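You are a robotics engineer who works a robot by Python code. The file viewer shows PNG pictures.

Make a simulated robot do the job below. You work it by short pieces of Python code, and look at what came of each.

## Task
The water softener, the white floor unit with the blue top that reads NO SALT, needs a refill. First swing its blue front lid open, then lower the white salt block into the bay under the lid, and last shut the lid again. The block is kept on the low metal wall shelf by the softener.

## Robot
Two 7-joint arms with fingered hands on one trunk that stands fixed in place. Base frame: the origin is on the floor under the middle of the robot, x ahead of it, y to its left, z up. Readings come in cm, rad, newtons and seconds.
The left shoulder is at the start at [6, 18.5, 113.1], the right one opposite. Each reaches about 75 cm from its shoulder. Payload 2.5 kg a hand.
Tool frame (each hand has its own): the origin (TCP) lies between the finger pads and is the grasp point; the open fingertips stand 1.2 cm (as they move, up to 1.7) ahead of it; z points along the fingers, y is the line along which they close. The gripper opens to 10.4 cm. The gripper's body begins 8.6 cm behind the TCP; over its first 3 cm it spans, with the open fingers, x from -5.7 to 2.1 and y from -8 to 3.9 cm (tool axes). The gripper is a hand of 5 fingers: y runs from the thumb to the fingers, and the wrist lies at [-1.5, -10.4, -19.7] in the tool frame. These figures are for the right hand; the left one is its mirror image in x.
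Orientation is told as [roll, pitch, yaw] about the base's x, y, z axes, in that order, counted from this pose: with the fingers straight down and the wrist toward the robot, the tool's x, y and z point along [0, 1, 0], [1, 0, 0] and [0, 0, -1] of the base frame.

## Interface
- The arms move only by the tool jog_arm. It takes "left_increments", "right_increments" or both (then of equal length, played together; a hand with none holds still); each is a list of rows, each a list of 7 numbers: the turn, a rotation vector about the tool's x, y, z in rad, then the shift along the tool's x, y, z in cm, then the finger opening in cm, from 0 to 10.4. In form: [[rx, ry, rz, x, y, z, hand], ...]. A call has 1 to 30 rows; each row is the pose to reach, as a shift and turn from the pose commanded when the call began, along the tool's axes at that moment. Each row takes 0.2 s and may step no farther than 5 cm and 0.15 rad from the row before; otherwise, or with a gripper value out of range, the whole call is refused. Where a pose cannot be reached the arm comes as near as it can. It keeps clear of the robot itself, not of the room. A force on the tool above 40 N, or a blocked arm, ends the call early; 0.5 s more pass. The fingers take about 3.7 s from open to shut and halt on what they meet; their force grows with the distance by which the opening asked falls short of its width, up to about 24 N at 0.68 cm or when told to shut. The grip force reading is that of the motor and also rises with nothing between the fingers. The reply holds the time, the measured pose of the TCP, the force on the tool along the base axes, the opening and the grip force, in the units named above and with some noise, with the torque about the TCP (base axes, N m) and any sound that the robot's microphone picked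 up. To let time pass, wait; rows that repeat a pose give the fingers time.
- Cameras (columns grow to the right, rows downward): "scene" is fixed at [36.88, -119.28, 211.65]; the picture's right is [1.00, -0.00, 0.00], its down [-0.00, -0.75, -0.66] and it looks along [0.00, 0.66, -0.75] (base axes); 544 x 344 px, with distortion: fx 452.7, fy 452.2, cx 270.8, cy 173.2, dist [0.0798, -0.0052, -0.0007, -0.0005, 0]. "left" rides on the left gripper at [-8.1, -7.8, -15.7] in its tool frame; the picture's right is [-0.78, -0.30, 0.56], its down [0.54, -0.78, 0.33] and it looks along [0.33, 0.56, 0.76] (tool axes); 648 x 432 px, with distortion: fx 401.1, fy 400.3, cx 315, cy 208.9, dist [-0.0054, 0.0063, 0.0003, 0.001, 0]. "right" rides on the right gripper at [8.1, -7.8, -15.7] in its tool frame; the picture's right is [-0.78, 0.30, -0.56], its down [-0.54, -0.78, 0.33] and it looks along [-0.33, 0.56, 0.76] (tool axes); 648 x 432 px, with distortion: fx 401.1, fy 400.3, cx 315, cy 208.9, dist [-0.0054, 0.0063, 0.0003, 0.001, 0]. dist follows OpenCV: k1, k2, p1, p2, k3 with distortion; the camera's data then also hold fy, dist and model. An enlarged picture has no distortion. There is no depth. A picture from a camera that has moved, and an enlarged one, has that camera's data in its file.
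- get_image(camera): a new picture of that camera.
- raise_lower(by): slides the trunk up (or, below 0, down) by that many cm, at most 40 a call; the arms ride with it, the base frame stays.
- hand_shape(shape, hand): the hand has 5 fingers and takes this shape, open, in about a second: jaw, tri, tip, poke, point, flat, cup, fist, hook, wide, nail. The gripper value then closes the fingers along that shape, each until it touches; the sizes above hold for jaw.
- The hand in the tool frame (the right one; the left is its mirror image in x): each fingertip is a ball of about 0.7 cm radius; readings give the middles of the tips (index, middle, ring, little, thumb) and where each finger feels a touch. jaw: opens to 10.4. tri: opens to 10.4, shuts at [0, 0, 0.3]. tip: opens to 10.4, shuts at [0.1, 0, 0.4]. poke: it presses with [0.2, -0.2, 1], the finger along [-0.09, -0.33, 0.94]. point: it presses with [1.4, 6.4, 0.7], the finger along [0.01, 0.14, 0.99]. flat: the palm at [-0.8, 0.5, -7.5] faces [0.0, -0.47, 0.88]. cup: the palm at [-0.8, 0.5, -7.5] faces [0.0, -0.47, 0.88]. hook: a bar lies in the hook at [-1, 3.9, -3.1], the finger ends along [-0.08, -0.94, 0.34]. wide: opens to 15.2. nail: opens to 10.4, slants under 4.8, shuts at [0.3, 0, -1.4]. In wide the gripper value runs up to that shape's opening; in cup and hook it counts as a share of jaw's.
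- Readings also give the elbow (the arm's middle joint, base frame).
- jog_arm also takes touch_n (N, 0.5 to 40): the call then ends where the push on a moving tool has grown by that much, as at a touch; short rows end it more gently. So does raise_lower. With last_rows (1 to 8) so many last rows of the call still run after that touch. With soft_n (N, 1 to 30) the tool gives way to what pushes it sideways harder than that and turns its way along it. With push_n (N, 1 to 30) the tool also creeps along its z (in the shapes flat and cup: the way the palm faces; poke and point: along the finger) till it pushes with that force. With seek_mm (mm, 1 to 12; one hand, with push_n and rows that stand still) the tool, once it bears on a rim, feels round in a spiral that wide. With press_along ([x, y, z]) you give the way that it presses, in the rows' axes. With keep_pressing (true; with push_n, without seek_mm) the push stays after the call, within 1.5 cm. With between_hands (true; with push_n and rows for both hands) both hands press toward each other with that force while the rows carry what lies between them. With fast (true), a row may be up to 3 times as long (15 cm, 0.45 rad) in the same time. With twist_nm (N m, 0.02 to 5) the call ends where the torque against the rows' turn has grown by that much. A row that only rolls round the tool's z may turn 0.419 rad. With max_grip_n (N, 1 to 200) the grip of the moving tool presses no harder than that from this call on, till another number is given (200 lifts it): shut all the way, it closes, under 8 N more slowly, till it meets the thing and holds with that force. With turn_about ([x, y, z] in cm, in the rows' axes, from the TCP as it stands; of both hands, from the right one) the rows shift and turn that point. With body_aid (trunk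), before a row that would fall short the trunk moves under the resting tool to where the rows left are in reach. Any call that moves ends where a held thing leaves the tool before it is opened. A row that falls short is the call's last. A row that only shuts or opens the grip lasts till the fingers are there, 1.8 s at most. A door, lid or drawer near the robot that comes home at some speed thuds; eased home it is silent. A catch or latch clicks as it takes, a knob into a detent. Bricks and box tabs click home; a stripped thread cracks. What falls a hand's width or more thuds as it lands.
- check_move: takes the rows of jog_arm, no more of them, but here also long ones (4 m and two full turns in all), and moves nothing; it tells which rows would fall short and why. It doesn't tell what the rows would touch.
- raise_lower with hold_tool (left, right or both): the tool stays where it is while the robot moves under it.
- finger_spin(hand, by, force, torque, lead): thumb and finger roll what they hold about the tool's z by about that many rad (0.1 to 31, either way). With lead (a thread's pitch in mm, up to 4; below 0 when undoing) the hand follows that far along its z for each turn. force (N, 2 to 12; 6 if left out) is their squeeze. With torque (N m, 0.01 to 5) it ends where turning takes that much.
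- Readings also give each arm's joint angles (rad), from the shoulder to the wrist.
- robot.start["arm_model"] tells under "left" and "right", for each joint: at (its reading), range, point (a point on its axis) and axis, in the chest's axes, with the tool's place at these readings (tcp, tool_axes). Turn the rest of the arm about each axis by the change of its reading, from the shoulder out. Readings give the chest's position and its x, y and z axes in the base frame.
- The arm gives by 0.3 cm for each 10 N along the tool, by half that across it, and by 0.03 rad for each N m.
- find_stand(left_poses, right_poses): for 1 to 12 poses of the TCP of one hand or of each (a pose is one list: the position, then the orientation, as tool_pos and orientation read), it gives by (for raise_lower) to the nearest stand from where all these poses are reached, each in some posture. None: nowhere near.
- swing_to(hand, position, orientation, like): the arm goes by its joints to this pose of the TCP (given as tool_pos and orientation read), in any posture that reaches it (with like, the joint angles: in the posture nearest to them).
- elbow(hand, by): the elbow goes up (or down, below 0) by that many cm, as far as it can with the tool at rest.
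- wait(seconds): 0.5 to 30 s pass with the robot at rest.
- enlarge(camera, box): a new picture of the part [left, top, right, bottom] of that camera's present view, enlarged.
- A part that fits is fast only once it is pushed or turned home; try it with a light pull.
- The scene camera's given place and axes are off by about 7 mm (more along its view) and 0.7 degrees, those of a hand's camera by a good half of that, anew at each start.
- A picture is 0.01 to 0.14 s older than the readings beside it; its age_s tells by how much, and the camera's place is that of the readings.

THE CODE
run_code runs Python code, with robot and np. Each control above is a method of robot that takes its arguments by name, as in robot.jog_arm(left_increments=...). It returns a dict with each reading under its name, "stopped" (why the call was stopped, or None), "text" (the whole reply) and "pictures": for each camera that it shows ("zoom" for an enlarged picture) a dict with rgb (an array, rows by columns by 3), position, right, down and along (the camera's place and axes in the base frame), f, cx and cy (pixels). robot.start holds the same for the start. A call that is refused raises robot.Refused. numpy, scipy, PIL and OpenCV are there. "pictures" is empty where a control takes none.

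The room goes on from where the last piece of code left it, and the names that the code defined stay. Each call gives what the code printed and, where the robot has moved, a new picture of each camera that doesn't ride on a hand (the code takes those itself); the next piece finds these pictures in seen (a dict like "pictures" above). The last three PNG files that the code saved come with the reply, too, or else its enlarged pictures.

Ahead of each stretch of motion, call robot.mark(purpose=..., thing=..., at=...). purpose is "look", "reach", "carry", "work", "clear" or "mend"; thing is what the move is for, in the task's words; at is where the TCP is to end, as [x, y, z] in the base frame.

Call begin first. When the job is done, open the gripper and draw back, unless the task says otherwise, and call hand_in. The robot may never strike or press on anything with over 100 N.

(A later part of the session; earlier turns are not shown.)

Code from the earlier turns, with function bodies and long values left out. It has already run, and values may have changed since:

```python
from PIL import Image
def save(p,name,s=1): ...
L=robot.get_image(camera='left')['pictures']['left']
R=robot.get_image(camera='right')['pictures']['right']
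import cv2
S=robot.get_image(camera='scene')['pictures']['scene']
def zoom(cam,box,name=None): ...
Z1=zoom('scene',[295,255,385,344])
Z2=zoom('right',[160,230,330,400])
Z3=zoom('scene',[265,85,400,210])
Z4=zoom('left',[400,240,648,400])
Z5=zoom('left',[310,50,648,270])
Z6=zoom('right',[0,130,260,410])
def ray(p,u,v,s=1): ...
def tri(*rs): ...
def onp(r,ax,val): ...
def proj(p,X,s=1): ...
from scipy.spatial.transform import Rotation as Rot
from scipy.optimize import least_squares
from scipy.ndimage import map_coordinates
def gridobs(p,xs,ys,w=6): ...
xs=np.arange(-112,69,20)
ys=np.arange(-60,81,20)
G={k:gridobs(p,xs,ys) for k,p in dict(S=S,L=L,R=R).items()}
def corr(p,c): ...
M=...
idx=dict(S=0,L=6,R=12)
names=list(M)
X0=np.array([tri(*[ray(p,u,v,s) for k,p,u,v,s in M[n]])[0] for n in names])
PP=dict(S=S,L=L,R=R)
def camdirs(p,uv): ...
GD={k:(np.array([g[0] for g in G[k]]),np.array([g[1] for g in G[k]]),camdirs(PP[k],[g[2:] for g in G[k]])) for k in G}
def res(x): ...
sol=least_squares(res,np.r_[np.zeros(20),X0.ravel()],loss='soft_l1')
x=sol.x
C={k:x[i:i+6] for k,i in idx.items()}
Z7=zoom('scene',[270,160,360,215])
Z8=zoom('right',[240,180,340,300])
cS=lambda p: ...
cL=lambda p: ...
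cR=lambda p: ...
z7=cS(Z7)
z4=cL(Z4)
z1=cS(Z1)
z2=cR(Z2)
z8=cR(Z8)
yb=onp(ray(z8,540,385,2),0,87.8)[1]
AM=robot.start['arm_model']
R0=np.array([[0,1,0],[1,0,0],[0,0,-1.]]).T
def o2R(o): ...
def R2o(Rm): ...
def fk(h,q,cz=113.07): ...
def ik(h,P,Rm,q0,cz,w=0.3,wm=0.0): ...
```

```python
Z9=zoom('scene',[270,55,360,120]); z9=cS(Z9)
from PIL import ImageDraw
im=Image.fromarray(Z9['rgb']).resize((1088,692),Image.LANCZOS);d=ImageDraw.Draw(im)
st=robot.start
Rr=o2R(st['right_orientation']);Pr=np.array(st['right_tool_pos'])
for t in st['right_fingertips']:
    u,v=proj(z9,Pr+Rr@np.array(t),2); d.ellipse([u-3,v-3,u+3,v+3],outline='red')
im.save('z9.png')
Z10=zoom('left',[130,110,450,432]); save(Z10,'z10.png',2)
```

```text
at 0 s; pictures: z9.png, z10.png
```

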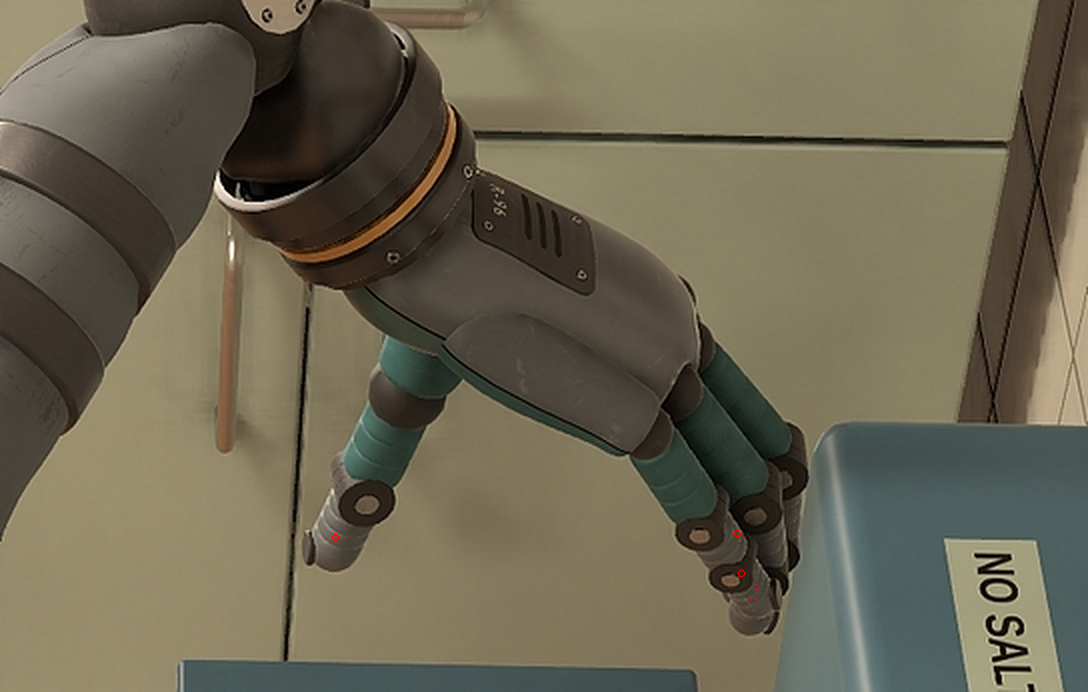

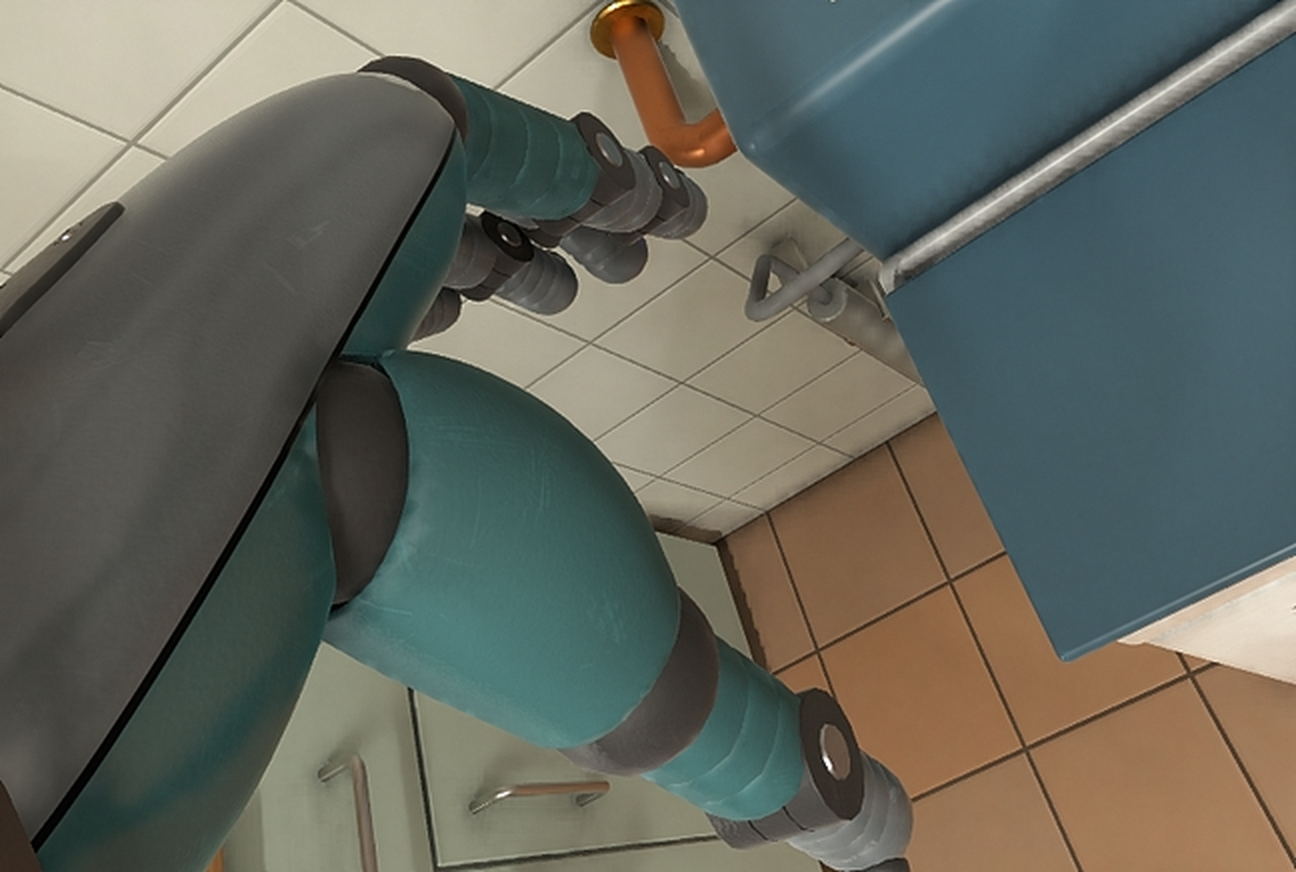

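```python
tips=[(Pr+Rr@np.array([0,-6,0.2]),(333,550)),(Pr+Rr@np.array([-2.8,6,0]),(750,613))]
def res2(x):
    q=corr(Z9,x[:6]); return np.r_[res(x),np.concatenate([(proj(q,X,2)-uv)/4 for X,uv in tips])]
sol=least_squares(res2,sol.x,loss='soft_l1');x=sol.x;C={k:x[i:i+6] for k,i in idx.items()}
for k in C: print(k,C[k][:3],np.degrees(C[k][3:]))
for j,n in enumerate(names): print(n,x[20+3*j:23+3*j])
from scipy.spatial.transform import Slerp
from scipy.interpolate import CubicSpline, PchipInterpolator
last=dict(robot.start)
def pose(h): return np.array(last[h+'_tool_pos'],float),o2R(last[h+'_orientation'])
def torows(h,path,base=None):
    P0,Rm0=base or pose(h)
    return [[*map(float,Rot.from_matrix(Rm0.T@Rm).as_rotvec()),*map(float,Rm0.T@(np.array(P)-P0)),float(w)] for P,Rm,w in path]
def smooth(way,step=3.5,ang=0.12,nmin=3):
    # way: list of (P,R,w) including the start; eased path through them
    Ps=np.array([w[0] for w in way],float);Rs=Rot.from_matrix(np.array([w[1] for w in way]));Ws=np.array([w[2] for w in way],float)
    dl=np.maximum(np.linalg.norm(np.diff(Ps,axis=0),axis=1)/step,(Rs[:-1].inv()*Rs[1:]).magnitude()/ang)+1e-3
    t=np.r_[0,np.cumsum(dl)];fp=PchipInterpolator(t,Ps);fr=Slerp(t,Rs)
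    n=max(nmin,int(np.ceil(t[-1]+2)))
    while True:
        v=np.minimum(1,np.minimum(np.arange(n)+1,n-np.arange(n))/3);s=np.clip(np.cumsum(v)/v.sum()*t[-1],0,t[-1])
        P=fp(np.r_[0,s]);Q=fr(np.r_[0,s])
        if np.linalg.norm(np.diff(P,axis=0),axis=1).max()<4.9 and (Q[:-1].inv()*Q[1:]).magnitude().max()<0.147: break
        n+=1
    return [(P[i+1],Q[i+1].as_matrix(),np.interp(s[i],t,Ws)) for i in range(n)]
def show(r,h):
    print('stopped:',r['stopped'],'t',r.get('time_s'))
    print('\n'.join(l for l in r['text'].split('\n') if not l.startswith(('right' if h=='left' else 'left','time_s','chest axes','trunk'))))
def go(h,path,**kw):
    r=robot.jog_arm(**{h+'_increments':torows(h,path)},**kw); last.update(r); show(r,h); return r
def chk(h,path): print(robot.check_move(**{h+'_increments':torows(h,path)})['text'])
def Rl(alpha,yaw=0): return o2R([0,-np.radians(90-alpha),np.radians(yaw)])
print(Rl(20))
H=np.array([62.7,0,75.6]);YL=22
def lidpose(phi,r,alpha,w,yaw=0,off=1.2):
    f=np.radians(phi);u=np.array([-np.cos(f),0,np.sin(f)]);n=np.array([np.sin(f),0,np.cos(f)])
    T=H+[0,YL,0]+r*u-off*n;Rm=Rl(alpha,yaw)
    return T-Rm@np.array([0,-(w/2+0.75),0.25]),Rm,w
P0,Rm0=pose('left')
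pre=lidpose(0,25,20,5,off=2.6);print(pre)
path=smooth([(P0,Rm0,10.4),pre],step=3.5,ang=0.11);print(len(path))
chk('left',path+[lidpose(0,20.7,20,5,off=2.6)]+[lidpose(f,19.5,20+0.62*f,2.5) for f in range(10,101,10)])
q=np.array(last['left_joint angles'])
for P,Rm,w in path+[lidpose(f,19.5,20+0.62*f,2.5) for f in range(0,101,10)]:
    q,e=ik('left',P,Rm,q,113.07,wm=0.3);print(P,q,round(e,2),fk('left',q)[2][3])
```

```text
S [-0.24 -0.15  1.54] [-0.41  0.23 -1.16]
L [-0.16 -0.06 -0.07] [0.11 0.1  0.11]
R [-0.01 -0.21 -0.05] [-0.09 -0.01 -0.25]
lidFL [41.59 31.63 76.07]
lidFR [41.51 -2.01 76.05]
lidBL [62.78 31.67 76.09]
lidBR [62.71 -1.99 76.08]
lab1 [70.19 23.91 89.92]
lab2 [70.27 13.88 89.88]
lab3 [73.7  23.97 89.92]
lab4 [73.69 13.95 89.94]
btn [71.86  4.96 90.48]
low [ 58.05 -25.32  41.55]
up [ 58.09 -25.36  77.4 ]
upb [ 87.83 -25.19  77.4 ]
[[ 0.    0.34  0.94]
 [ 1.    0.    0.  ]
 [ 0.    0.94 -0.34]]
(array([38.58, 22.  , 76.14]), array([[ 0.  ,  0.34,  0.94],
       [ 1.  ,  0.  ,  0.  ],
       [ 0.  ,  0.94, -0.34]]), 5)
14
left hand would fall short: row 5, 6, 7, 8, 9, 10, 11, 12, 13, 14, 15, 16, 17, 18 (row 5: joint 4 at its end (1 is at the shoulder); short by 2.6 cm and 0.087 rad; another posture of the arm reaches the last pose; with body_aid the robot looks for a place from which the rows are in reach)
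left fingertips at the last pose, as now bent (base frame): [[72.6, 21.5, 96.1], [72.7, 23.2, 96.0], [72.8, 24.9, 96.4], [72.2, 26.4, 98.3], [61.0, 22.1, 94.6]]
[ 40.13  25.73 112.09] [-0.02  2.11  0.47  2.04  1.82 -1.14  0.72] 0.0 [  7.96  41.17 127.62]
[ 40.04  25.52 110.04] [ 0.    2.    0.44  2.17  1.65 -1.11  0.82] 0.0 [  7.65  42.56 125.22]
[ 39.9   25.2  106.96] [ 0.05  1.84  0.35  2.34  1.38 -1.11  0.97] 0.01 [  7.38  44.25 121.06]
[ 39.77  24.88 103.87] [ 0.03  1.57  0.31  2.49  1.07 -1.22  1.01] 0.02 [  7.82  45.41 113.83]
[ 39.64  24.56 100.79] [-0.09  1.36  0.31  2.49  0.84 -1.18  0.91] 2.1 [  7.4   44.94 107.92]
[39.51 24.24 97.71] [-0.27  1.09  0.31  2.49  0.57 -1.05  0.77] 3.34 [  4.69  42.7  101.2 ]
[39.37 23.92 94.63] [-0.44  0.78  0.26  2.49  0.27 -0.82  0.63] 2.98 [-0.29 37.78 95.24]
[39.24 23.6  91.55] [-0.57  0.52  0.2   2.49  0.03 -0.6   0.53] 0.94 [-4.93 32.2  92.49]
[39.11 23.28 88.47] [-0.65  0.34  0.16  2.39 -0.1  -0.33  0.47] 0.01 [-7.63 27.86 91.66]
[38.97 22.96 85.38] [-0.66  0.2   0.15  2.21 -0.16 -0.02  0.41] 0.0 [-8.53 24.14 90.94]
[38.84 22.64 82.3 ] [-0.62  0.11  0.15  2.   -0.16  0.28  0.33] 0.0 [-8.06 21.56 90.14]
[38.71 22.32 79.22] [-0.56  0.07  0.14  1.76 -0.1   0.57  0.23] 0.0 [-6.56 20.54 89.18]
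[38.62 22.11 77.17] [-0.5   0.08  0.11  1.57 -0.04  0.76  0.16] 0.0 [-5.04 20.71 88.46]
[38.58 22.   76.14] [-0.46  0.1   0.07  1.47  0.02  0.85  0.11] 0.0 [-4.09 21.22 88.11]
[43.65 22.   76.36] [-0.3   0.13  0.03  1.38  0.06  0.78  0.08] 0.0 [-0.04 21.88 86.92]
[43.95 22.   79.71] [-0.4   0.15  0.04  1.69  0.11  0.46  0.05] 0.0 [-2.41 22.62 87.69]
[44.83 22.   82.96] [-0.41  0.16  0.07  1.93  0.13  0.13  0.05] 0.0 [-2.79 23.   87.88]
[46.26 22.   86.03] [-0.35  0.18  0.09  2.09  0.12 -0.21  0.08] 0.0 [-1.09 23.53 87.46]
[48.22 22.   88.81] [-0.2   0.23  0.08  2.18  0.12 -0.55  0.14] 0.0 [ 2.72 24.83 87.  ]
[50.64 22.   91.22] [ 0.    0.3   0.04  2.17  0.15 -0.85  0.18] 0.0 [ 8.08 26.46 87.34]
[53.46 22.   93.18] [ 0.23  0.35 -0.02  2.09  0.2  -1.08  0.21] 0.0 [13.84 27.61 88.9 ]
[56.58 22.   94.63] [ 0.46  0.37 -0.09  1.92  0.25 -1.24  0.22] 0.0 [19.07 28.07 91.49]
[59.92 22.   95.53] [ 0.68  0.37 -0.17  1.69  0.3  -1.32  0.21] 0.0 [23.47 27.87 94.77]
[63.38 22.   95.83] [ 0.89  0.34 -0.24  1.4   0.34 -1.33  0.17] 0.0 [27.14 27.   98.63]
[66.85 22.   95.54] [ 1.12  0.28 -0.31  0.99  0.37 -1.27  0.1 ] 0.01 [ 30.32  25.2  103.52]
at 0 s; pictures: scene
```

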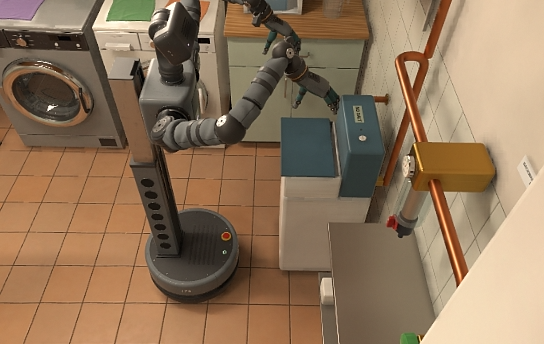

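```python
H=np.array([62.75,0,75.75])
pre=lidpose(0,25.5,20,5,off=2.4)
path=smooth([(P0,Rm0,10.4),([47,25,100],Rl(58),7.5),([42.5,23.3,86.5],Rl(34),5),pre],step=3.5,ang=0.11);print(len(path))
for P,Rm,w in path: print(P, P+Rm@[0,-(w/2+.75),.25], round(w,1))
chk('left',path+[lidpose(0,20.7,20,5,off=2.6)]+[lidpose(f,19.5,20+0.62*f,2.5) for f in range(10,101,10)])
```

```text
15
[ 40.99  25.83 112.42] [ 35.15  25.83 111.98] 10.2
[ 42.48  25.78 110.98] [ 36.86  25.79 110.15] 9.9
[ 44.32  25.66 108.68] [ 39.08  25.67 107.32] 9.3
[ 45.68  25.5  106.24] [ 40.86  25.5  104.43] 8.8
[ 46.56  25.3  103.69] [ 42.2   25.3  101.49] 8.2
[ 46.97  25.08 101.01] [43.1  25.08 98.51] 7.7
[46.83 24.83 98.2 ] [43.46 24.83 95.49] 7.1
[46.01 24.46 95.12] [43.14 24.46 92.28] 6.6
[44.76 24.03 91.89] [42.37 24.03 89.  ] 6.0
[43.37 23.59 88.65] [41.46 23.59 85.78] 5.4
[42.13 23.18 85.54] [40.58 23.18 82.67] 5.0
[40.88 22.78 82.49] [39.55 22.78 79.52] 5.0
[39.54 22.39 79.48] [38.43 22.39 76.41] 5.0
[38.6  22.13 77.48] [37.65 22.13 74.37] 5.0
[38.13 22.   76.49] [37.25 22.   73.35] 5.0
left hand would fall short: row 10, 11, 12, 13, 14, 15, 16, 17, 18, 19, 20, 26 (row 10: joint 1 at its end (1 is at the shoulder); short by 2.7 cm and 0.07 rad; another posture of the arm reaches the last pose; with body_aid the robot looks for a place from which the rows are in reach)
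left fingertips at the last pose, as now bent (base frame): [[72.7, 21.5, 96.3], [72.8, 23.2, 96.2], [72.8, 24.9, 96.6], [72.3, 26.4, 98.4], [61.1, 22.1, 94.7]]
at 0 s; pictures: scene
```

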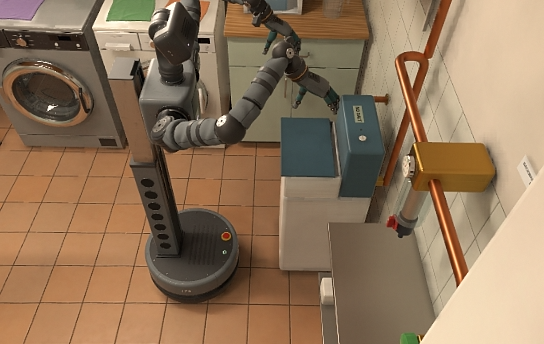

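```python
q0=np.array(last['left_joint angles'])
pre=lidpose(0,26.5,20,5,off=2.4)
for ab in (0.2,0.45):
    q1,e=ik('left',pre[0],pre[1],np.array([-0.46,ab,0.07,1.47,0.02,0.85,0.11]),113.07,w=0.1);print(q1,e,fk('left',q1)[2][3])
    for s in np.linspace(0,1,11):
        p,r,pts=fk('left',q0+s*(q1-q0));print(p,p+r@[0,-6,.2],p+r@[0,6,.2],pts[3],np.degrees(R2o(r)))
for yaw in (0,-15,-30,15):
  for YL in (15,22):
    pre2=lidpose(0,25.5,20,5,yaw,off=2.4)
    path=smooth([(P0,Rm0,10.4),([48,(25+YL)/2,100],Rl(55,yaw/2),7.5),([43,YL+1,86.5],Rl(34,yaw),5),pre2],step=3.5,ang=0.11)
    print(yaw,YL,robot.check_move(left_increments=torows('left',path+[lidpose(0,20.7,20,5,yaw,off=2.6)]+[lidpose(f,19.5,20+0.6*f,2.5,yaw*(1-f/100)) for f in range(10,101,10)]))['text'].split('\n')[0][:170])
YL=22
```

```text
[-0.51  0.11  0.06  1.51  0.05  0.86  0.09] 6.0689399549061406e-05 [-5.39 21.52 88.7 ]
[ 39.82  25.77 113.36] [ 33.83  25.78 113.12] [ 45.83  25.76 113.21] [  7.44  40.12 129.2 ] [ 0.04 -0.46 -0.1 ]
[ 45.1   28.44 112.45] [ 39.27  28.52 111.01] [ 51.01  28.3  113.51] [  8.16  42.98 124.25] [ -6.59 -12.02  -1.05]
[ 49.15  31.82 110.6 ] [ 43.7   31.71 108.09] [ 54.76  31.85 112.74] [  8.31  44.77 118.78] [-11.39 -22.82   0.74]
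[ 51.76  35.4  107.5 ] [ 46.81  34.99 104.13] [ 56.92  35.72 110.55] [  7.85  45.42 113.1 ] [-14.73 -32.34   4.15]
[ 52.82  38.48 103.18] [48.43 37.8  99.14] [ 57.48  39.08 106.92] [  6.8   44.88 107.48] [-16.61 -40.43   8.03]
[52.4  40.4  97.91] [48.55 39.58 93.38] [ 56.55  41.16 102.18] [  5.21  43.19 102.22] [-16.89 -47.18  11.21]
[50.68 40.61 92.19] [47.31 39.79 87.3 ] [54.38 41.39 96.86] [ 3.21 40.42 97.57] [-15.44 -52.82  12.71]
[47.96 38.81 86.62] [44.98 38.14 81.45] [51.27 39.47 91.58] [ 0.96 36.68 93.75] [-12.4  -57.59  11.99]
[44.57 34.95 81.78] [41.94 34.5  76.4 ] [47.55 35.4  86.98] [-1.37 32.15 90.94] [ -8.26 -61.76   9.11]
[40.85 29.21 78.25] [38.58 29.01 72.7 ] [43.49 29.42 83.64] [-3.55 27.02 89.25] [ -3.82 -65.73   4.75]
[37.13 22.   76.49] [35.26 22.   70.78] [39.37 22.   82.06] [-5.39 21.52 88.7 ] [  0. -70.  -0.]
[-0.51  0.14  0.03  1.51  0.11  0.87  0.05] 0.00014675400503168836 [-5.37 22.29 88.81]
[ 39.82  25.77 113.36] [ 33.83  25.78 113.12] [ 45.83  25.76 113.21] [  7.44  40.12 129.2 ] [ 0.04 -0.46 -0.1 ]
[ 45.03  28.4  112.33] [ 39.2   28.5  110.92] [ 50.95  28.25 113.35] [  8.16  42.95 124.32] [ -6.54 -11.7   -1.21]
[ 49.05  31.7  110.34] [ 43.57  31.63 107.89] [ 54.67  31.7  112.43] [  8.33  44.74 118.93] [-11.24 -22.24   0.34]
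[ 51.65  35.18 107.14] [ 46.65  34.83 103.83] [ 56.86  35.44 110.12] [  7.89  45.41 113.33] [-14.42 -31.58   3.46]
[ 52.74  38.16 102.75] [48.28 37.55 98.78] [ 57.46  38.68 106.42] [  6.86  44.94 107.78] [-16.13 -39.57   7.03]
[52.37 39.99 97.46] [48.43 39.24 92.99] [ 56.6   40.67 101.67] [  5.3   43.34 102.56] [-16.28 -46.3    9.96]
[50.69 40.15 91.77] [47.23 39.41 86.93] [54.48 40.86 96.38] [ 3.32 40.68 97.93] [-14.81 -51.97  11.34]
[48.   38.37 86.27] [44.95 37.75 81.14] [51.4  38.97 91.18] [ 1.07 37.08 94.11] [-11.87 -56.83  10.71]
[44.62 34.59 81.53] [41.94 34.18 76.18] [47.66 35.   86.7 ] [-1.26 32.69 91.25] [ -7.93 -61.19   8.14]
[40.89 29.   78.13] [38.59 28.81 72.59] [43.57 29.18 83.5 ] [-3.47 27.68 89.47] [ -3.7  -65.42   4.24]
[37.13 22.   76.49] [35.26 22.   70.78] [39.37 22.   82.06] [-5.37 22.29 88.81] [  0. -70.  -0.]
0 15 left hand would fall short: row 10, 11, 12, 13, 14, 15, 16, 17, 18, 19, 20, 21, 22, 26, 27 (row 10: joint 1, 2 at its end (1 is at the shoulder); short by 1.9 cm and 0.05
0 22 left hand would fall short: row 10, 11, 12, 13, 14, 15, 16, 17, 18, 19, 20, 26 (row 10: joint 1, 2 at its end (1 is at the shoulder); short by 2.5 cm and 0.052 rad; anoth
-15 15 left hand would fall short: row 11, 12, 13, 14, 15, 16, 17, 18, 19, 20, 21, 26, 27 (row 11: joint 1, 2 at its end (1 is at the shoulder); short by 3.7 cm and 0.087 rad; a
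-15 22 left hand would fall short: row 11, 12, 13, 14, 15, 16, 17, 18, 19, 20, 21, 27 (row 11: joint 1 at its end (1 is at the shoulder); short by 2.0 cm and 0.052 rad; another 
-30 15 left hand would fall short: row 11, 12, 13, 14, 15, 16, 17, 18, 19, 20, 21, 26, 27 (row 11: joint 1 at its end (1 is at the shoulder); short by 2.2 cm and 0.052 rad; anot
-30 22 left hand would fall short: row 11, 12, 13, 14, 15, 16, 17, 18, 19, 20, 27 (row 11: joint 1 at its end (1 is at the shoulder); short by 0.6 cm and 0.017 rad; another post
15 15 left hand would fall short: row 10, 11, 12, 13, 14, 15, 16, 17, 18, 19, 20, 21, 22, 26, 27 (row 10: joint 1, 2 at its end (1 is at the shoulder); short by 3.6 cm and 0.08
15 22 left hand would fall short: row 10, 11, 12, 13, 14, 15, 16, 17, 18, 19, 20, 21, 27 (row 10: joint 1, 2 at its end (1 is at the shoulder); short by 1.2 cm and 0.035 rad; a
at 0 s; pictures: scene
```

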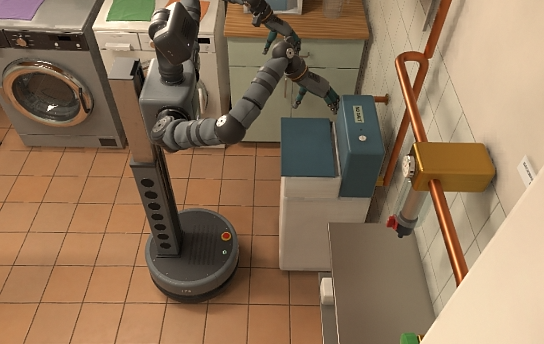

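```python
for a0,yaw,YL,bx,by in [(25,-30,22,48,25),(25,-30,24,50,28),(28,-20,24,50,28),(28,0,24,52,28),(20,-40,24,48,26),(25,-20,24,54,26),(30,-30,24,47,25),(25,0,24,56,26),(25,-15,24,50,32)]:
    pre2=lidpose(0,25.5,a0,4.5,yaw,off=2.4)
    path=smooth([(P0,Rm0,10.4),([bx,by,100],Rl(57,yaw/2),7.5),([(bx+39)/2,(by+YL)/2,86.5],Rl(a0+12,yaw*.85),5),pre2],step=3.5,ang=0.11)
    print(a0,yaw,YL,bx,by,len(path),robot.check_move(left_increments=torows('left',path+[lidpose(0,20.7,a0,4.5,yaw,off=2.6)]+[lidpose(f,19.5,a0+(78-a0)*f/100,2.5,yaw*(1-f/100)) for f in range(10,101,10)]))['text'].split('\n')[0][:170])
```

```text
25 -30 22 48 25 16 every row is in reach
25 -30 24 50 28 16 every row is in reach
28 -20 24 50 28 16 left hand would fall short: row 11, 12, 13, 14, 15, 16, 17, 18, 19, 20, 27 (row 11: joint 1 at its end (1 is at the shoulder); short by 0.5 cm and 0.017 rad; another post
28 0 24 52 28 16 left hand would fall short: row 11, 12, 13, 14, 15, 16, 17, 18, 19, 20, 27 (row 11: joint 1 at its end (1 is at the shoulder); short by 2.5 cm and 0.052 rad; another post
20 -40 24 48 26 17 left hand would fall short: row 12, 13, 14, 15, 16, 17, 18, 19, 20, 21, 27, 28 (row 12: joint 1 at its end (1 is at the shoulder); short by 1.6 cm and 0.052 rad; another 
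25 -20 24 54 26 16 left hand would fall short: row 11, 12, 13, 14, 15, 16, 17, 18, 19, 20, 27 (row 11: joint 1 at its end (1 is at the shoulder); short by 2.6 cm and 0.052 rad; another post
30 -30 24 47 25 16 every row is in reach
25 0 24 56 26 17 left hand would fall short: row 11, 12, 13, 14, 15, 16, 17, 18, 19, 20, 21, 28 (row 11: joint 1, 2 at its end (1 is at the shoulder); short by 1.3 cm and 0.017 rad; anoth
25 -15 24 50 32 16 every row is in reach
at 0 s; pictures: scene
```

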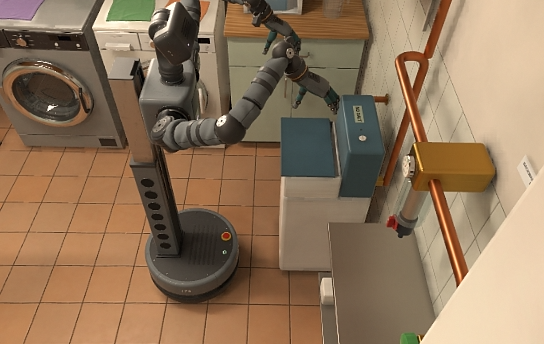

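```python
a0,yaw,YL,bx,by=25,-30,22,48,25
pre2=lidpose(0,25.5,a0,4.5,yaw,off=2.4)
path=smooth([(P0,Rm0,10.4),([bx,by,100],Rl(57,yaw/2),7.5),([(bx+39)/2,(by+YL)/2,86.5],Rl(a0+12,yaw*.85),5),pre2],step=3.5,ang=0.11)
robot.mark(purpose='reach',thing='blue front lid',at=[float(v) for v in lidpose(0,20.7,a0,4.5,yaw,off=2.2)[0]])
r=go('left',path);print(pre2[0])
L1=robot.get_image(camera='left')['pictures']['left'];save(L1,'l.png',2)
Za=zoom('scene',[245,100,315,150]);save(Za,'za.png',2)
```

```text
stopped: None t 4.2
left_tool_pos: [38.27, 21.64, 76.07]
left_orientation: [0.0, -1.139, -0.519]
left_ft_force: [-0.4, -0.1, -0.1]
left_moment: [-0.01, 0.0, -0.04]
left_width: 4.48
left_gripper_force: 0.1
left_shape: jaw
left_fingertips: [[-0.59, 3.02, 0.43], [1.1, 2.96, 0.41], [2.72, 3.04, 0.01], [4.28, 3.19, -1.23], [0.01, -3.11, 0.28]]
left_joint angles: [-0.375, 0.529, -0.079, 1.365, -0.127, 0.969, 0.565]
left_elbow: [-0.98, 32.09, 91.05]
left joints allow a turn about the tool's z of: [3.491, -1.571]
chest position: [0.35, 0.09, 113.19]
[38.15 21.48 76.17]
at 4 s; pictures: scene, l.png, za.png
```

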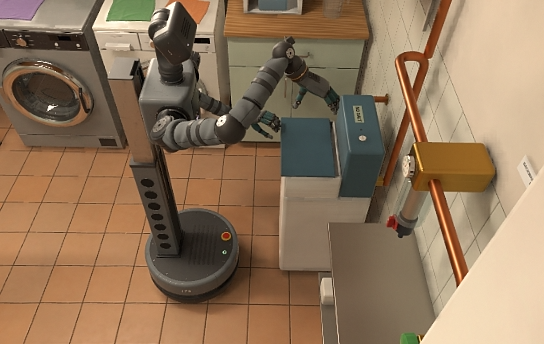

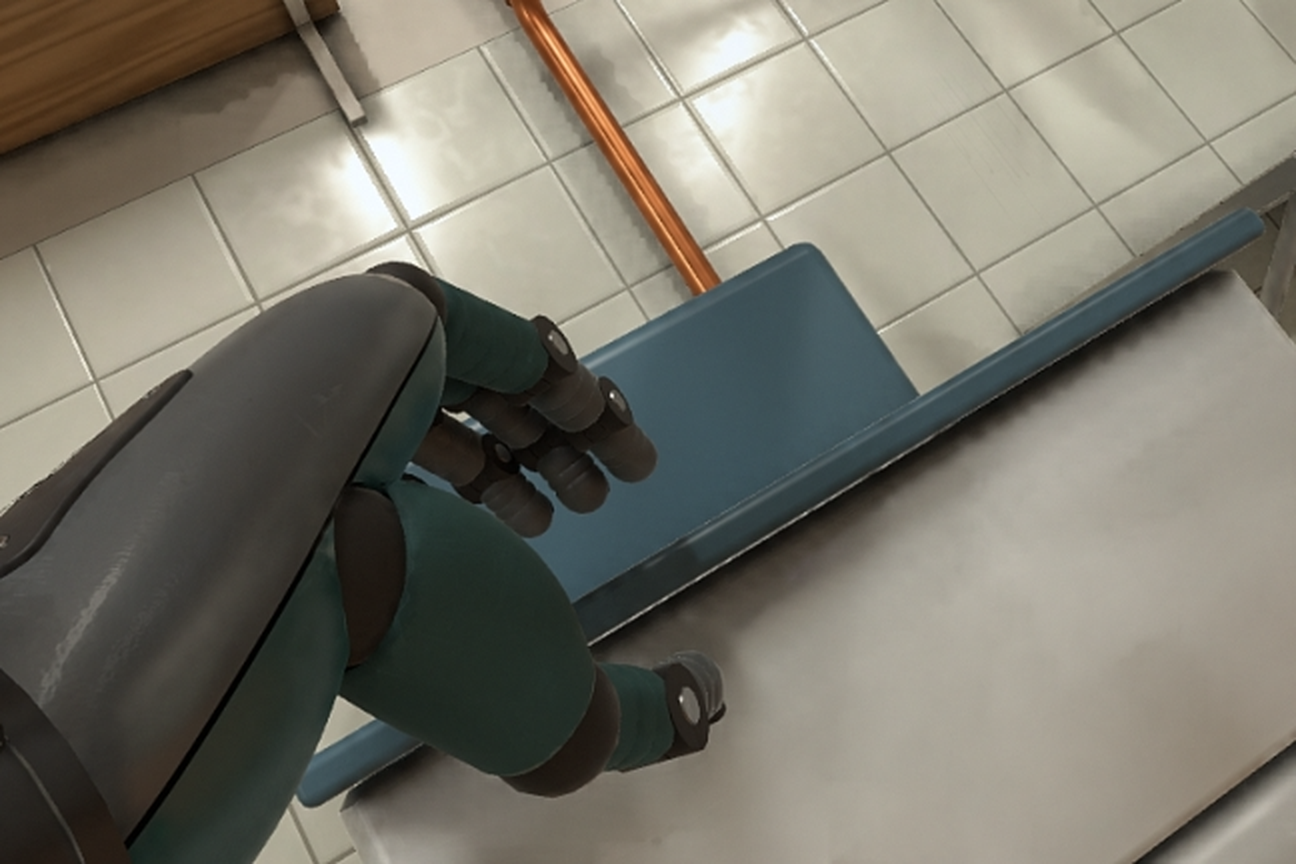

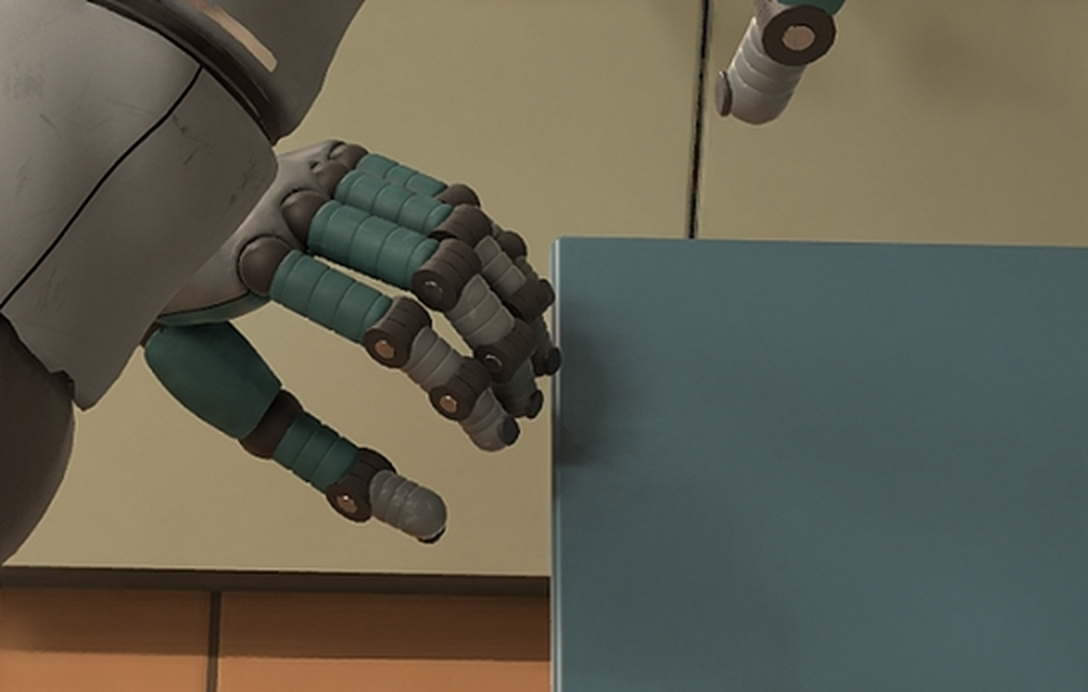

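```python
l1=cL(L1);za=cS(Za);print(l1['position'])
P,Rm=pose('left');T=P+Rm@last['left_fingertips'][4];print('thumb',T,proj(za,T,2),onp(ray(za,421,513,2),1,T[1]))
print('lid edge',onp(ray(za,552,400,2),2,75.8))
print('lid corners',tri(ray(l1,1257,220,2),ray(cS(Z7),133,203,2)),tri(ray(l1,302,792,2),ray(za,555,243,2)))
for uv in [(590,643),(574,602),(1262,238),(1243,208),(316,807),(298,778)]: print(uv,onp(ray(l1,*uv,2),0,41.65))
print('box corner',tri(ray(l1,1232,272,2),ray(cS(Z7),176,224,2)))
print('box', onp(ray(l1,341,808,2),0,43.1), onp(ray(l1,1135,862,2),0,43.0))
```

```text
[18.86 23.35 75.79]
thumb [37.37 22.17 73.13] [419.37 510.77] [37.42 22.17 73.03]
lid edge [41.43 24.47 75.8 ]
lid corners (array([41.54, -2.01, 75.74]), [0.05, 0.05]) (array([41.55, 31.7 , 75.79]), [0.03, 0.03])
(590, 643) [41.65 23.49 75.22]
(574, 602) [41.65 23.33 76.4 ]
(1262, 238) [41.65 -1.76 75.19]
(1243, 208) [41.65 -1.93 76.34]
(316, 807) [41.65 31.56 75.26]
(298, 778) [41.65 31.66 76.13]
box corner (array([43.07, -1.74, 74.59]), [0.19, 0.19])
box [43.1  31.52 74.86] [43.   13.26 62.26]
at 4 s; pictures: none, as the robot has not moved
```

```python
p1=lidpose(0,20.65,25,3.5,-30,off=1.7)
path=smooth([(*pose('left'),4.5),p1],step=1.3,nmin=5)
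r=go('left',path,touch_n=3)
P,Rm=pose('left');T=P+Rm@last['left_fingertips'][4];print('thumb',T)
def lp(f,r,w): return lidpose(f,r,25+(80-25)*f/100,w,-30*(1-min(f,100)/100),off=1.3)
if T[0]>41.85:
    robot.mark(purpose='work',thing='blue front lid',at=[float(v) for v in lp(100,19.3,2.3)[0]])
    rr=62.75-T[0]+(0.1 if r['stopped'] else 0)
    path=[lp(0,rr,3.5),lp(2,rr,3.2),lp(5,rr-0.05,2.9),lp(9,20.1,2.6),lp(14,19.5,2.6),lp(19,19.3,2.6)]
    r=go('left',path)
L2=robot.get_image(camera='left')['pictures']['left'];save(L2,'l.png',1)
Za=zoom('scene',[245,85,365,185]);save(Za,'za.png',2)
```

```text
stopped: None t 6.6
left_tool_pos: [42.74, 21.58, 76.43]
left_orientation: [-0.003, -1.136, -0.527]
left_ft_force: [-1.9, 0.6, 1.6]
left_moment: [0.0, 0.08, 0.01]
left_width: 3.53
left_gripper_force: 0.0
left_shape: jaw
left_fingertips: [[-0.57, 2.39, 0.41], [1.11, 2.4, 0.35], [2.71, 2.5, 0.0], [4.31, 2.71, -1.2], [-0.06, -2.61, 0.31]]
left_touch: [-, -, -, -, [0.48, -2.88, 1.25]]
left_joint angles: [-0.211, 0.536, -0.14, 1.272, -0.148, 0.93, 0.616]
left_elbow: [2.82, 32.06, 89.94]
left joints allow a turn about the tool's z of: [3.491, -1.571]
chest position: [0.32, 0.09, 113.19]
thumb [42.   21.94 73.93]
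stopped: None t 8.3
left_tool_pos: [44.99, 21.48, 82.82]
left_orientation: [0.003, -0.951, -0.427]
left_ft_force: [-0.8, 0.2, -1.7]
left_moment: [-0.01, -0.04, 0.04]
left_width: 2.4
left_gripper_force: 0.1
left_shape: jaw
left_fingertips: [[-0.6, 1.93, 0.36], [1.06, 2.0, 0.39], [2.68, 1.98, 0.1], [4.22, 2.18, -1.17], [0.04, -2.41, 0.5]]
left_touch: [-, -, -, -, [0.03, -2.39, -2.23]]
left_joint angles: [-0.342, 0.695, -0.077, 1.789, -0.117, 0.328, 0.723]
left_elbow: [0.84, 35.92, 93.1]
left joints allow a turn about the tool's z of: [4.014, -1.222]
chest position: [0.38, 0.11, 113.19]
at 8 s; pictures: scene, l.png, za.png
```

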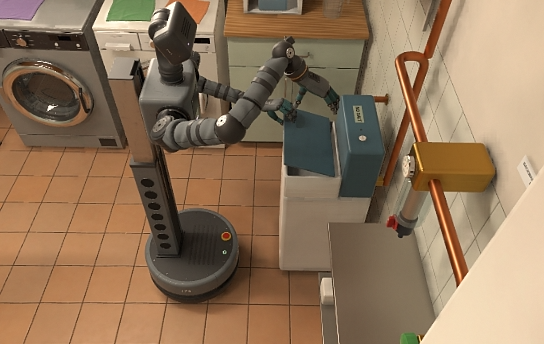

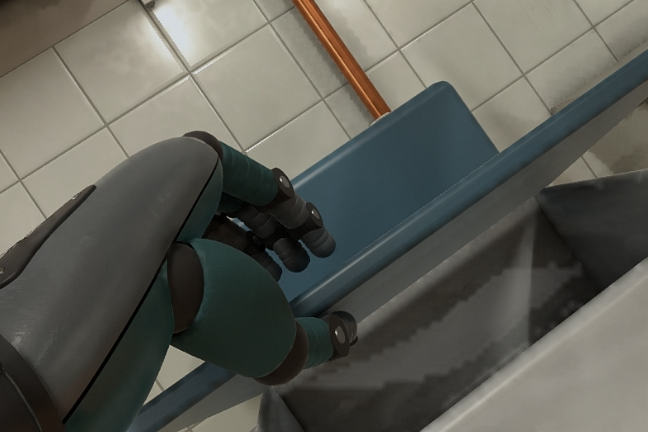

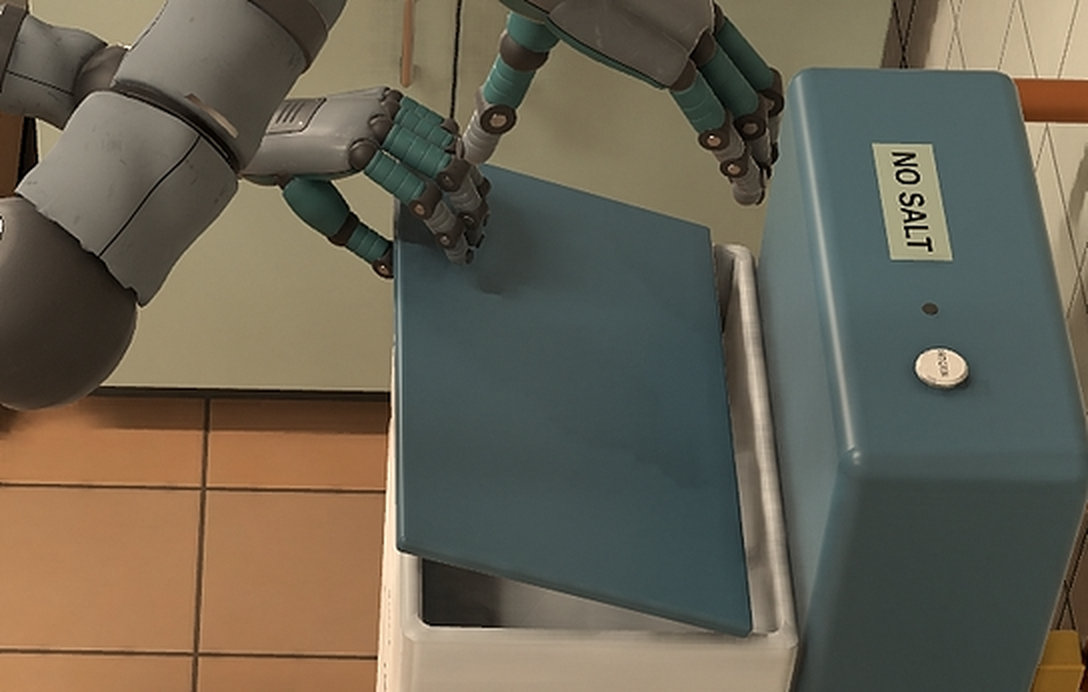

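```python
za=cS(Za);print(onp(ray(za,397,545,2),1,-2.0),onp(ray(za,753,631,2),1,-2.0))
path=[lp(f,19.4,2.6) for f in (23,30,39,48,57,66,75,83,89,93)]
chk('left',path)
r=go('left',path)
L3=robot.get_image(camera='left')['pictures']['left'];save(L3,'l.png',1)
Za=zoom('scene',[265,70,395,190]);save(Za,'za.png',2)
R3=robot.get_image(camera='right')['pictures']['right'];save(R3,'r.png',1)
```

```text
[42.29 -2.   82.61] [62.76 -2.   75.94]
every row is in reach
left fingertips at the last pose, as now bent (base frame): [[66.3, 21.2, 95.8], [66.5, 22.9, 95.8], [66.4, 24.5, 96.2], [66.4, 26.0, 97.5], [62.2, 22.0, 94.8]]
stopped: None t 10.8
left_tool_pos: [64.52, 21.85, 95.54]
left_orientation: [-0.002, -0.235, -0.037]
left_ft_force: [-0.2, 0.3, -0.2]
left_moment: [0.01, 0.01, -0.02]
left_width: 2.65
left_gripper_force: 0.0
left_shape: jaw
left_fingertips: [[-0.56, 2.05, 0.33], [1.06, 2.0, 0.39], [2.68, 1.98, 0.1], [4.22, 2.18, -1.17], [0.08, -2.05, 0.34]]
left_joint angles: [1.094, 0.618, -0.75, 1.346, 0.682, -1.138, 0.435]
left_elbow: [26.97, 32.82, 103.98]
left joints allow a turn about the tool's z of: [1.047, -1.571]
chest position: [0.54, 0.01, 113.16]
at 11 s; pictures: scene, l.png, za.png, r.png
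```

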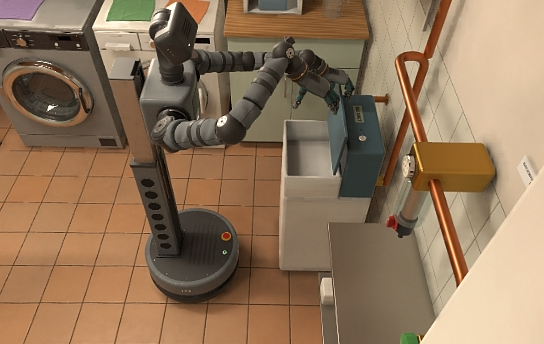

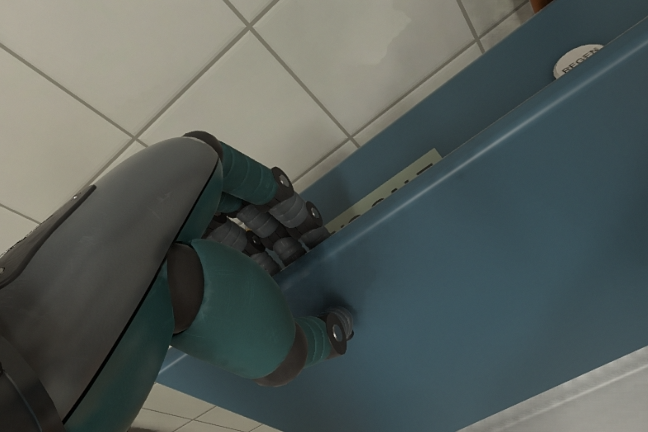

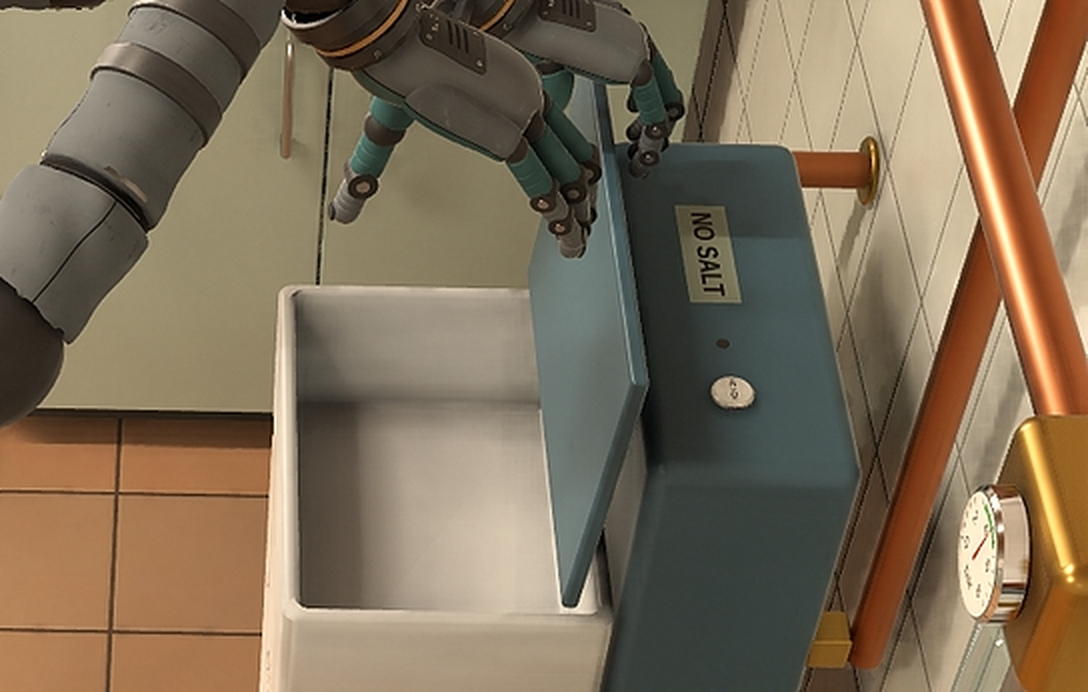

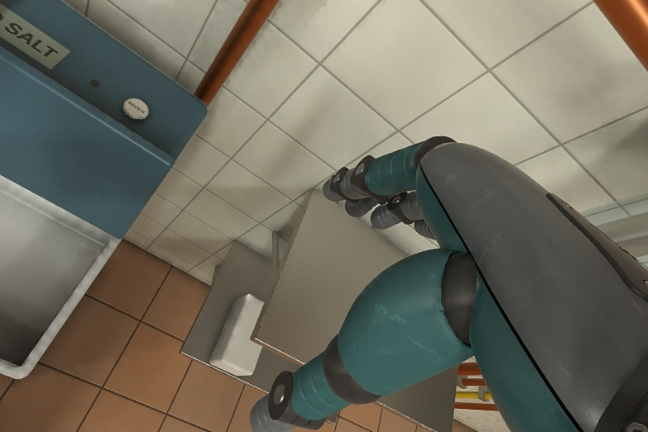

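```python
za=cS(Za);a=onp(ray(za,640,385,2),1,-2.0);b=onp(ray(za,570,606,2),1,-2.0);print(a,b,90+np.degrees(np.arctan2(a[0]-b[0],a[2]-b[2])))
for uv in [(297,293),(299,605),(594,610),(279,288),(282,615),(611,620)]: print(uv,onp(ray(za,*uv,2),2,75.1))
print('floor',onp(ray(za,300,400,2),1,30.4),onp(ray(za,530,404,2),1,30.4))
r3=cR(R3);print('head front',onp(ray(za,648,475,2),1,-1.3))
Zb=zoom('right',[0,150,200,400]);save(Zb,'zb.png',2)
```

```text
[64.1  -2.   97.55] [62.33 -2.   76.57] 94.82839295124452
(297, 293) [44.25 30.37 75.1 ]
(299, 605) [44.01 -1.11 75.1 ]
(594, 610) [64.23 -1.04 75.1 ]
(279, 288) [42.88 30.89 75.1 ]
(282, 615) [42.84 -2.04 75.1 ]
(611, 620) [65.32 -1.92 75.1 ]
floor [44.99 30.4  63.62] [63.32 30.4  63.67]
head front [65.93 -1.3  88.81]
at 11 s; pictures: zb.png
```

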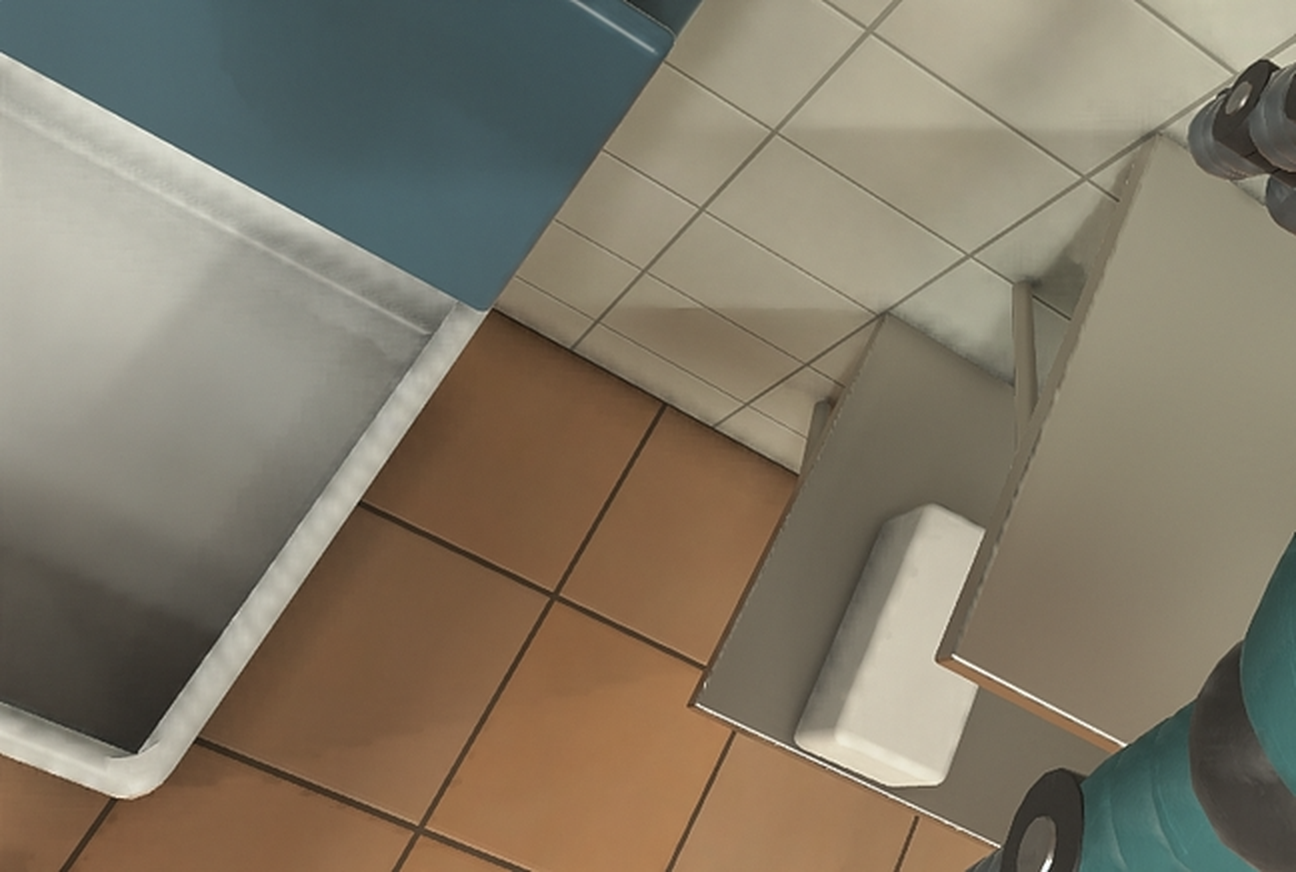

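```python
r=go('left',[lp(f,19.6,2.6) for f in (95,97,98.5,99.5)],touch_n=2.5)
Za=zoom('scene',[265,70,395,190]);save(Za,'za.png',2)
```

```text
stopped: stopped in row 2 (left hand): the force on the tool changed by as much as was asked; the commanded pose now lies on the row's line, as far along as the tool got t 11.9
left_tool_pos: [64.96, 22.11, 96.13]
left_orientation: [0.003, -0.227, -0.023]
left_ft_force: [-3.9, -0.3, 0.1]
left_moment: [0.0, 0.0, 0.04]
left_width: 2.52
left_gripper_force: 0.2
left_shape: jaw
left_fingertips: [[-0.56, 2.05, 0.33], [1.06, 2.0, 0.39], [2.68, 1.98, 0.1], [4.22, 2.18, -1.17], [0.0, -2.27, 0.5]]
left_touch: [-, -, -, -, [0.02, -1.68, 0.53]]
left_joint angles: [1.121, 0.6, -0.754, 1.307, 0.679, -1.154, 0.426]
left_elbow: [27.66, 32.48, 104.59]
left joints allow a turn about the tool's z of: [1.047, -1.396]
chest position: [0.4, -0.01, 113.16]
stopped in row 2 (left hand): the force on the tool changed by as much as was asked; the commanded pose now lies on the row's line, as far along as the tool got
at 12 s; pictures: scene, za.png
```

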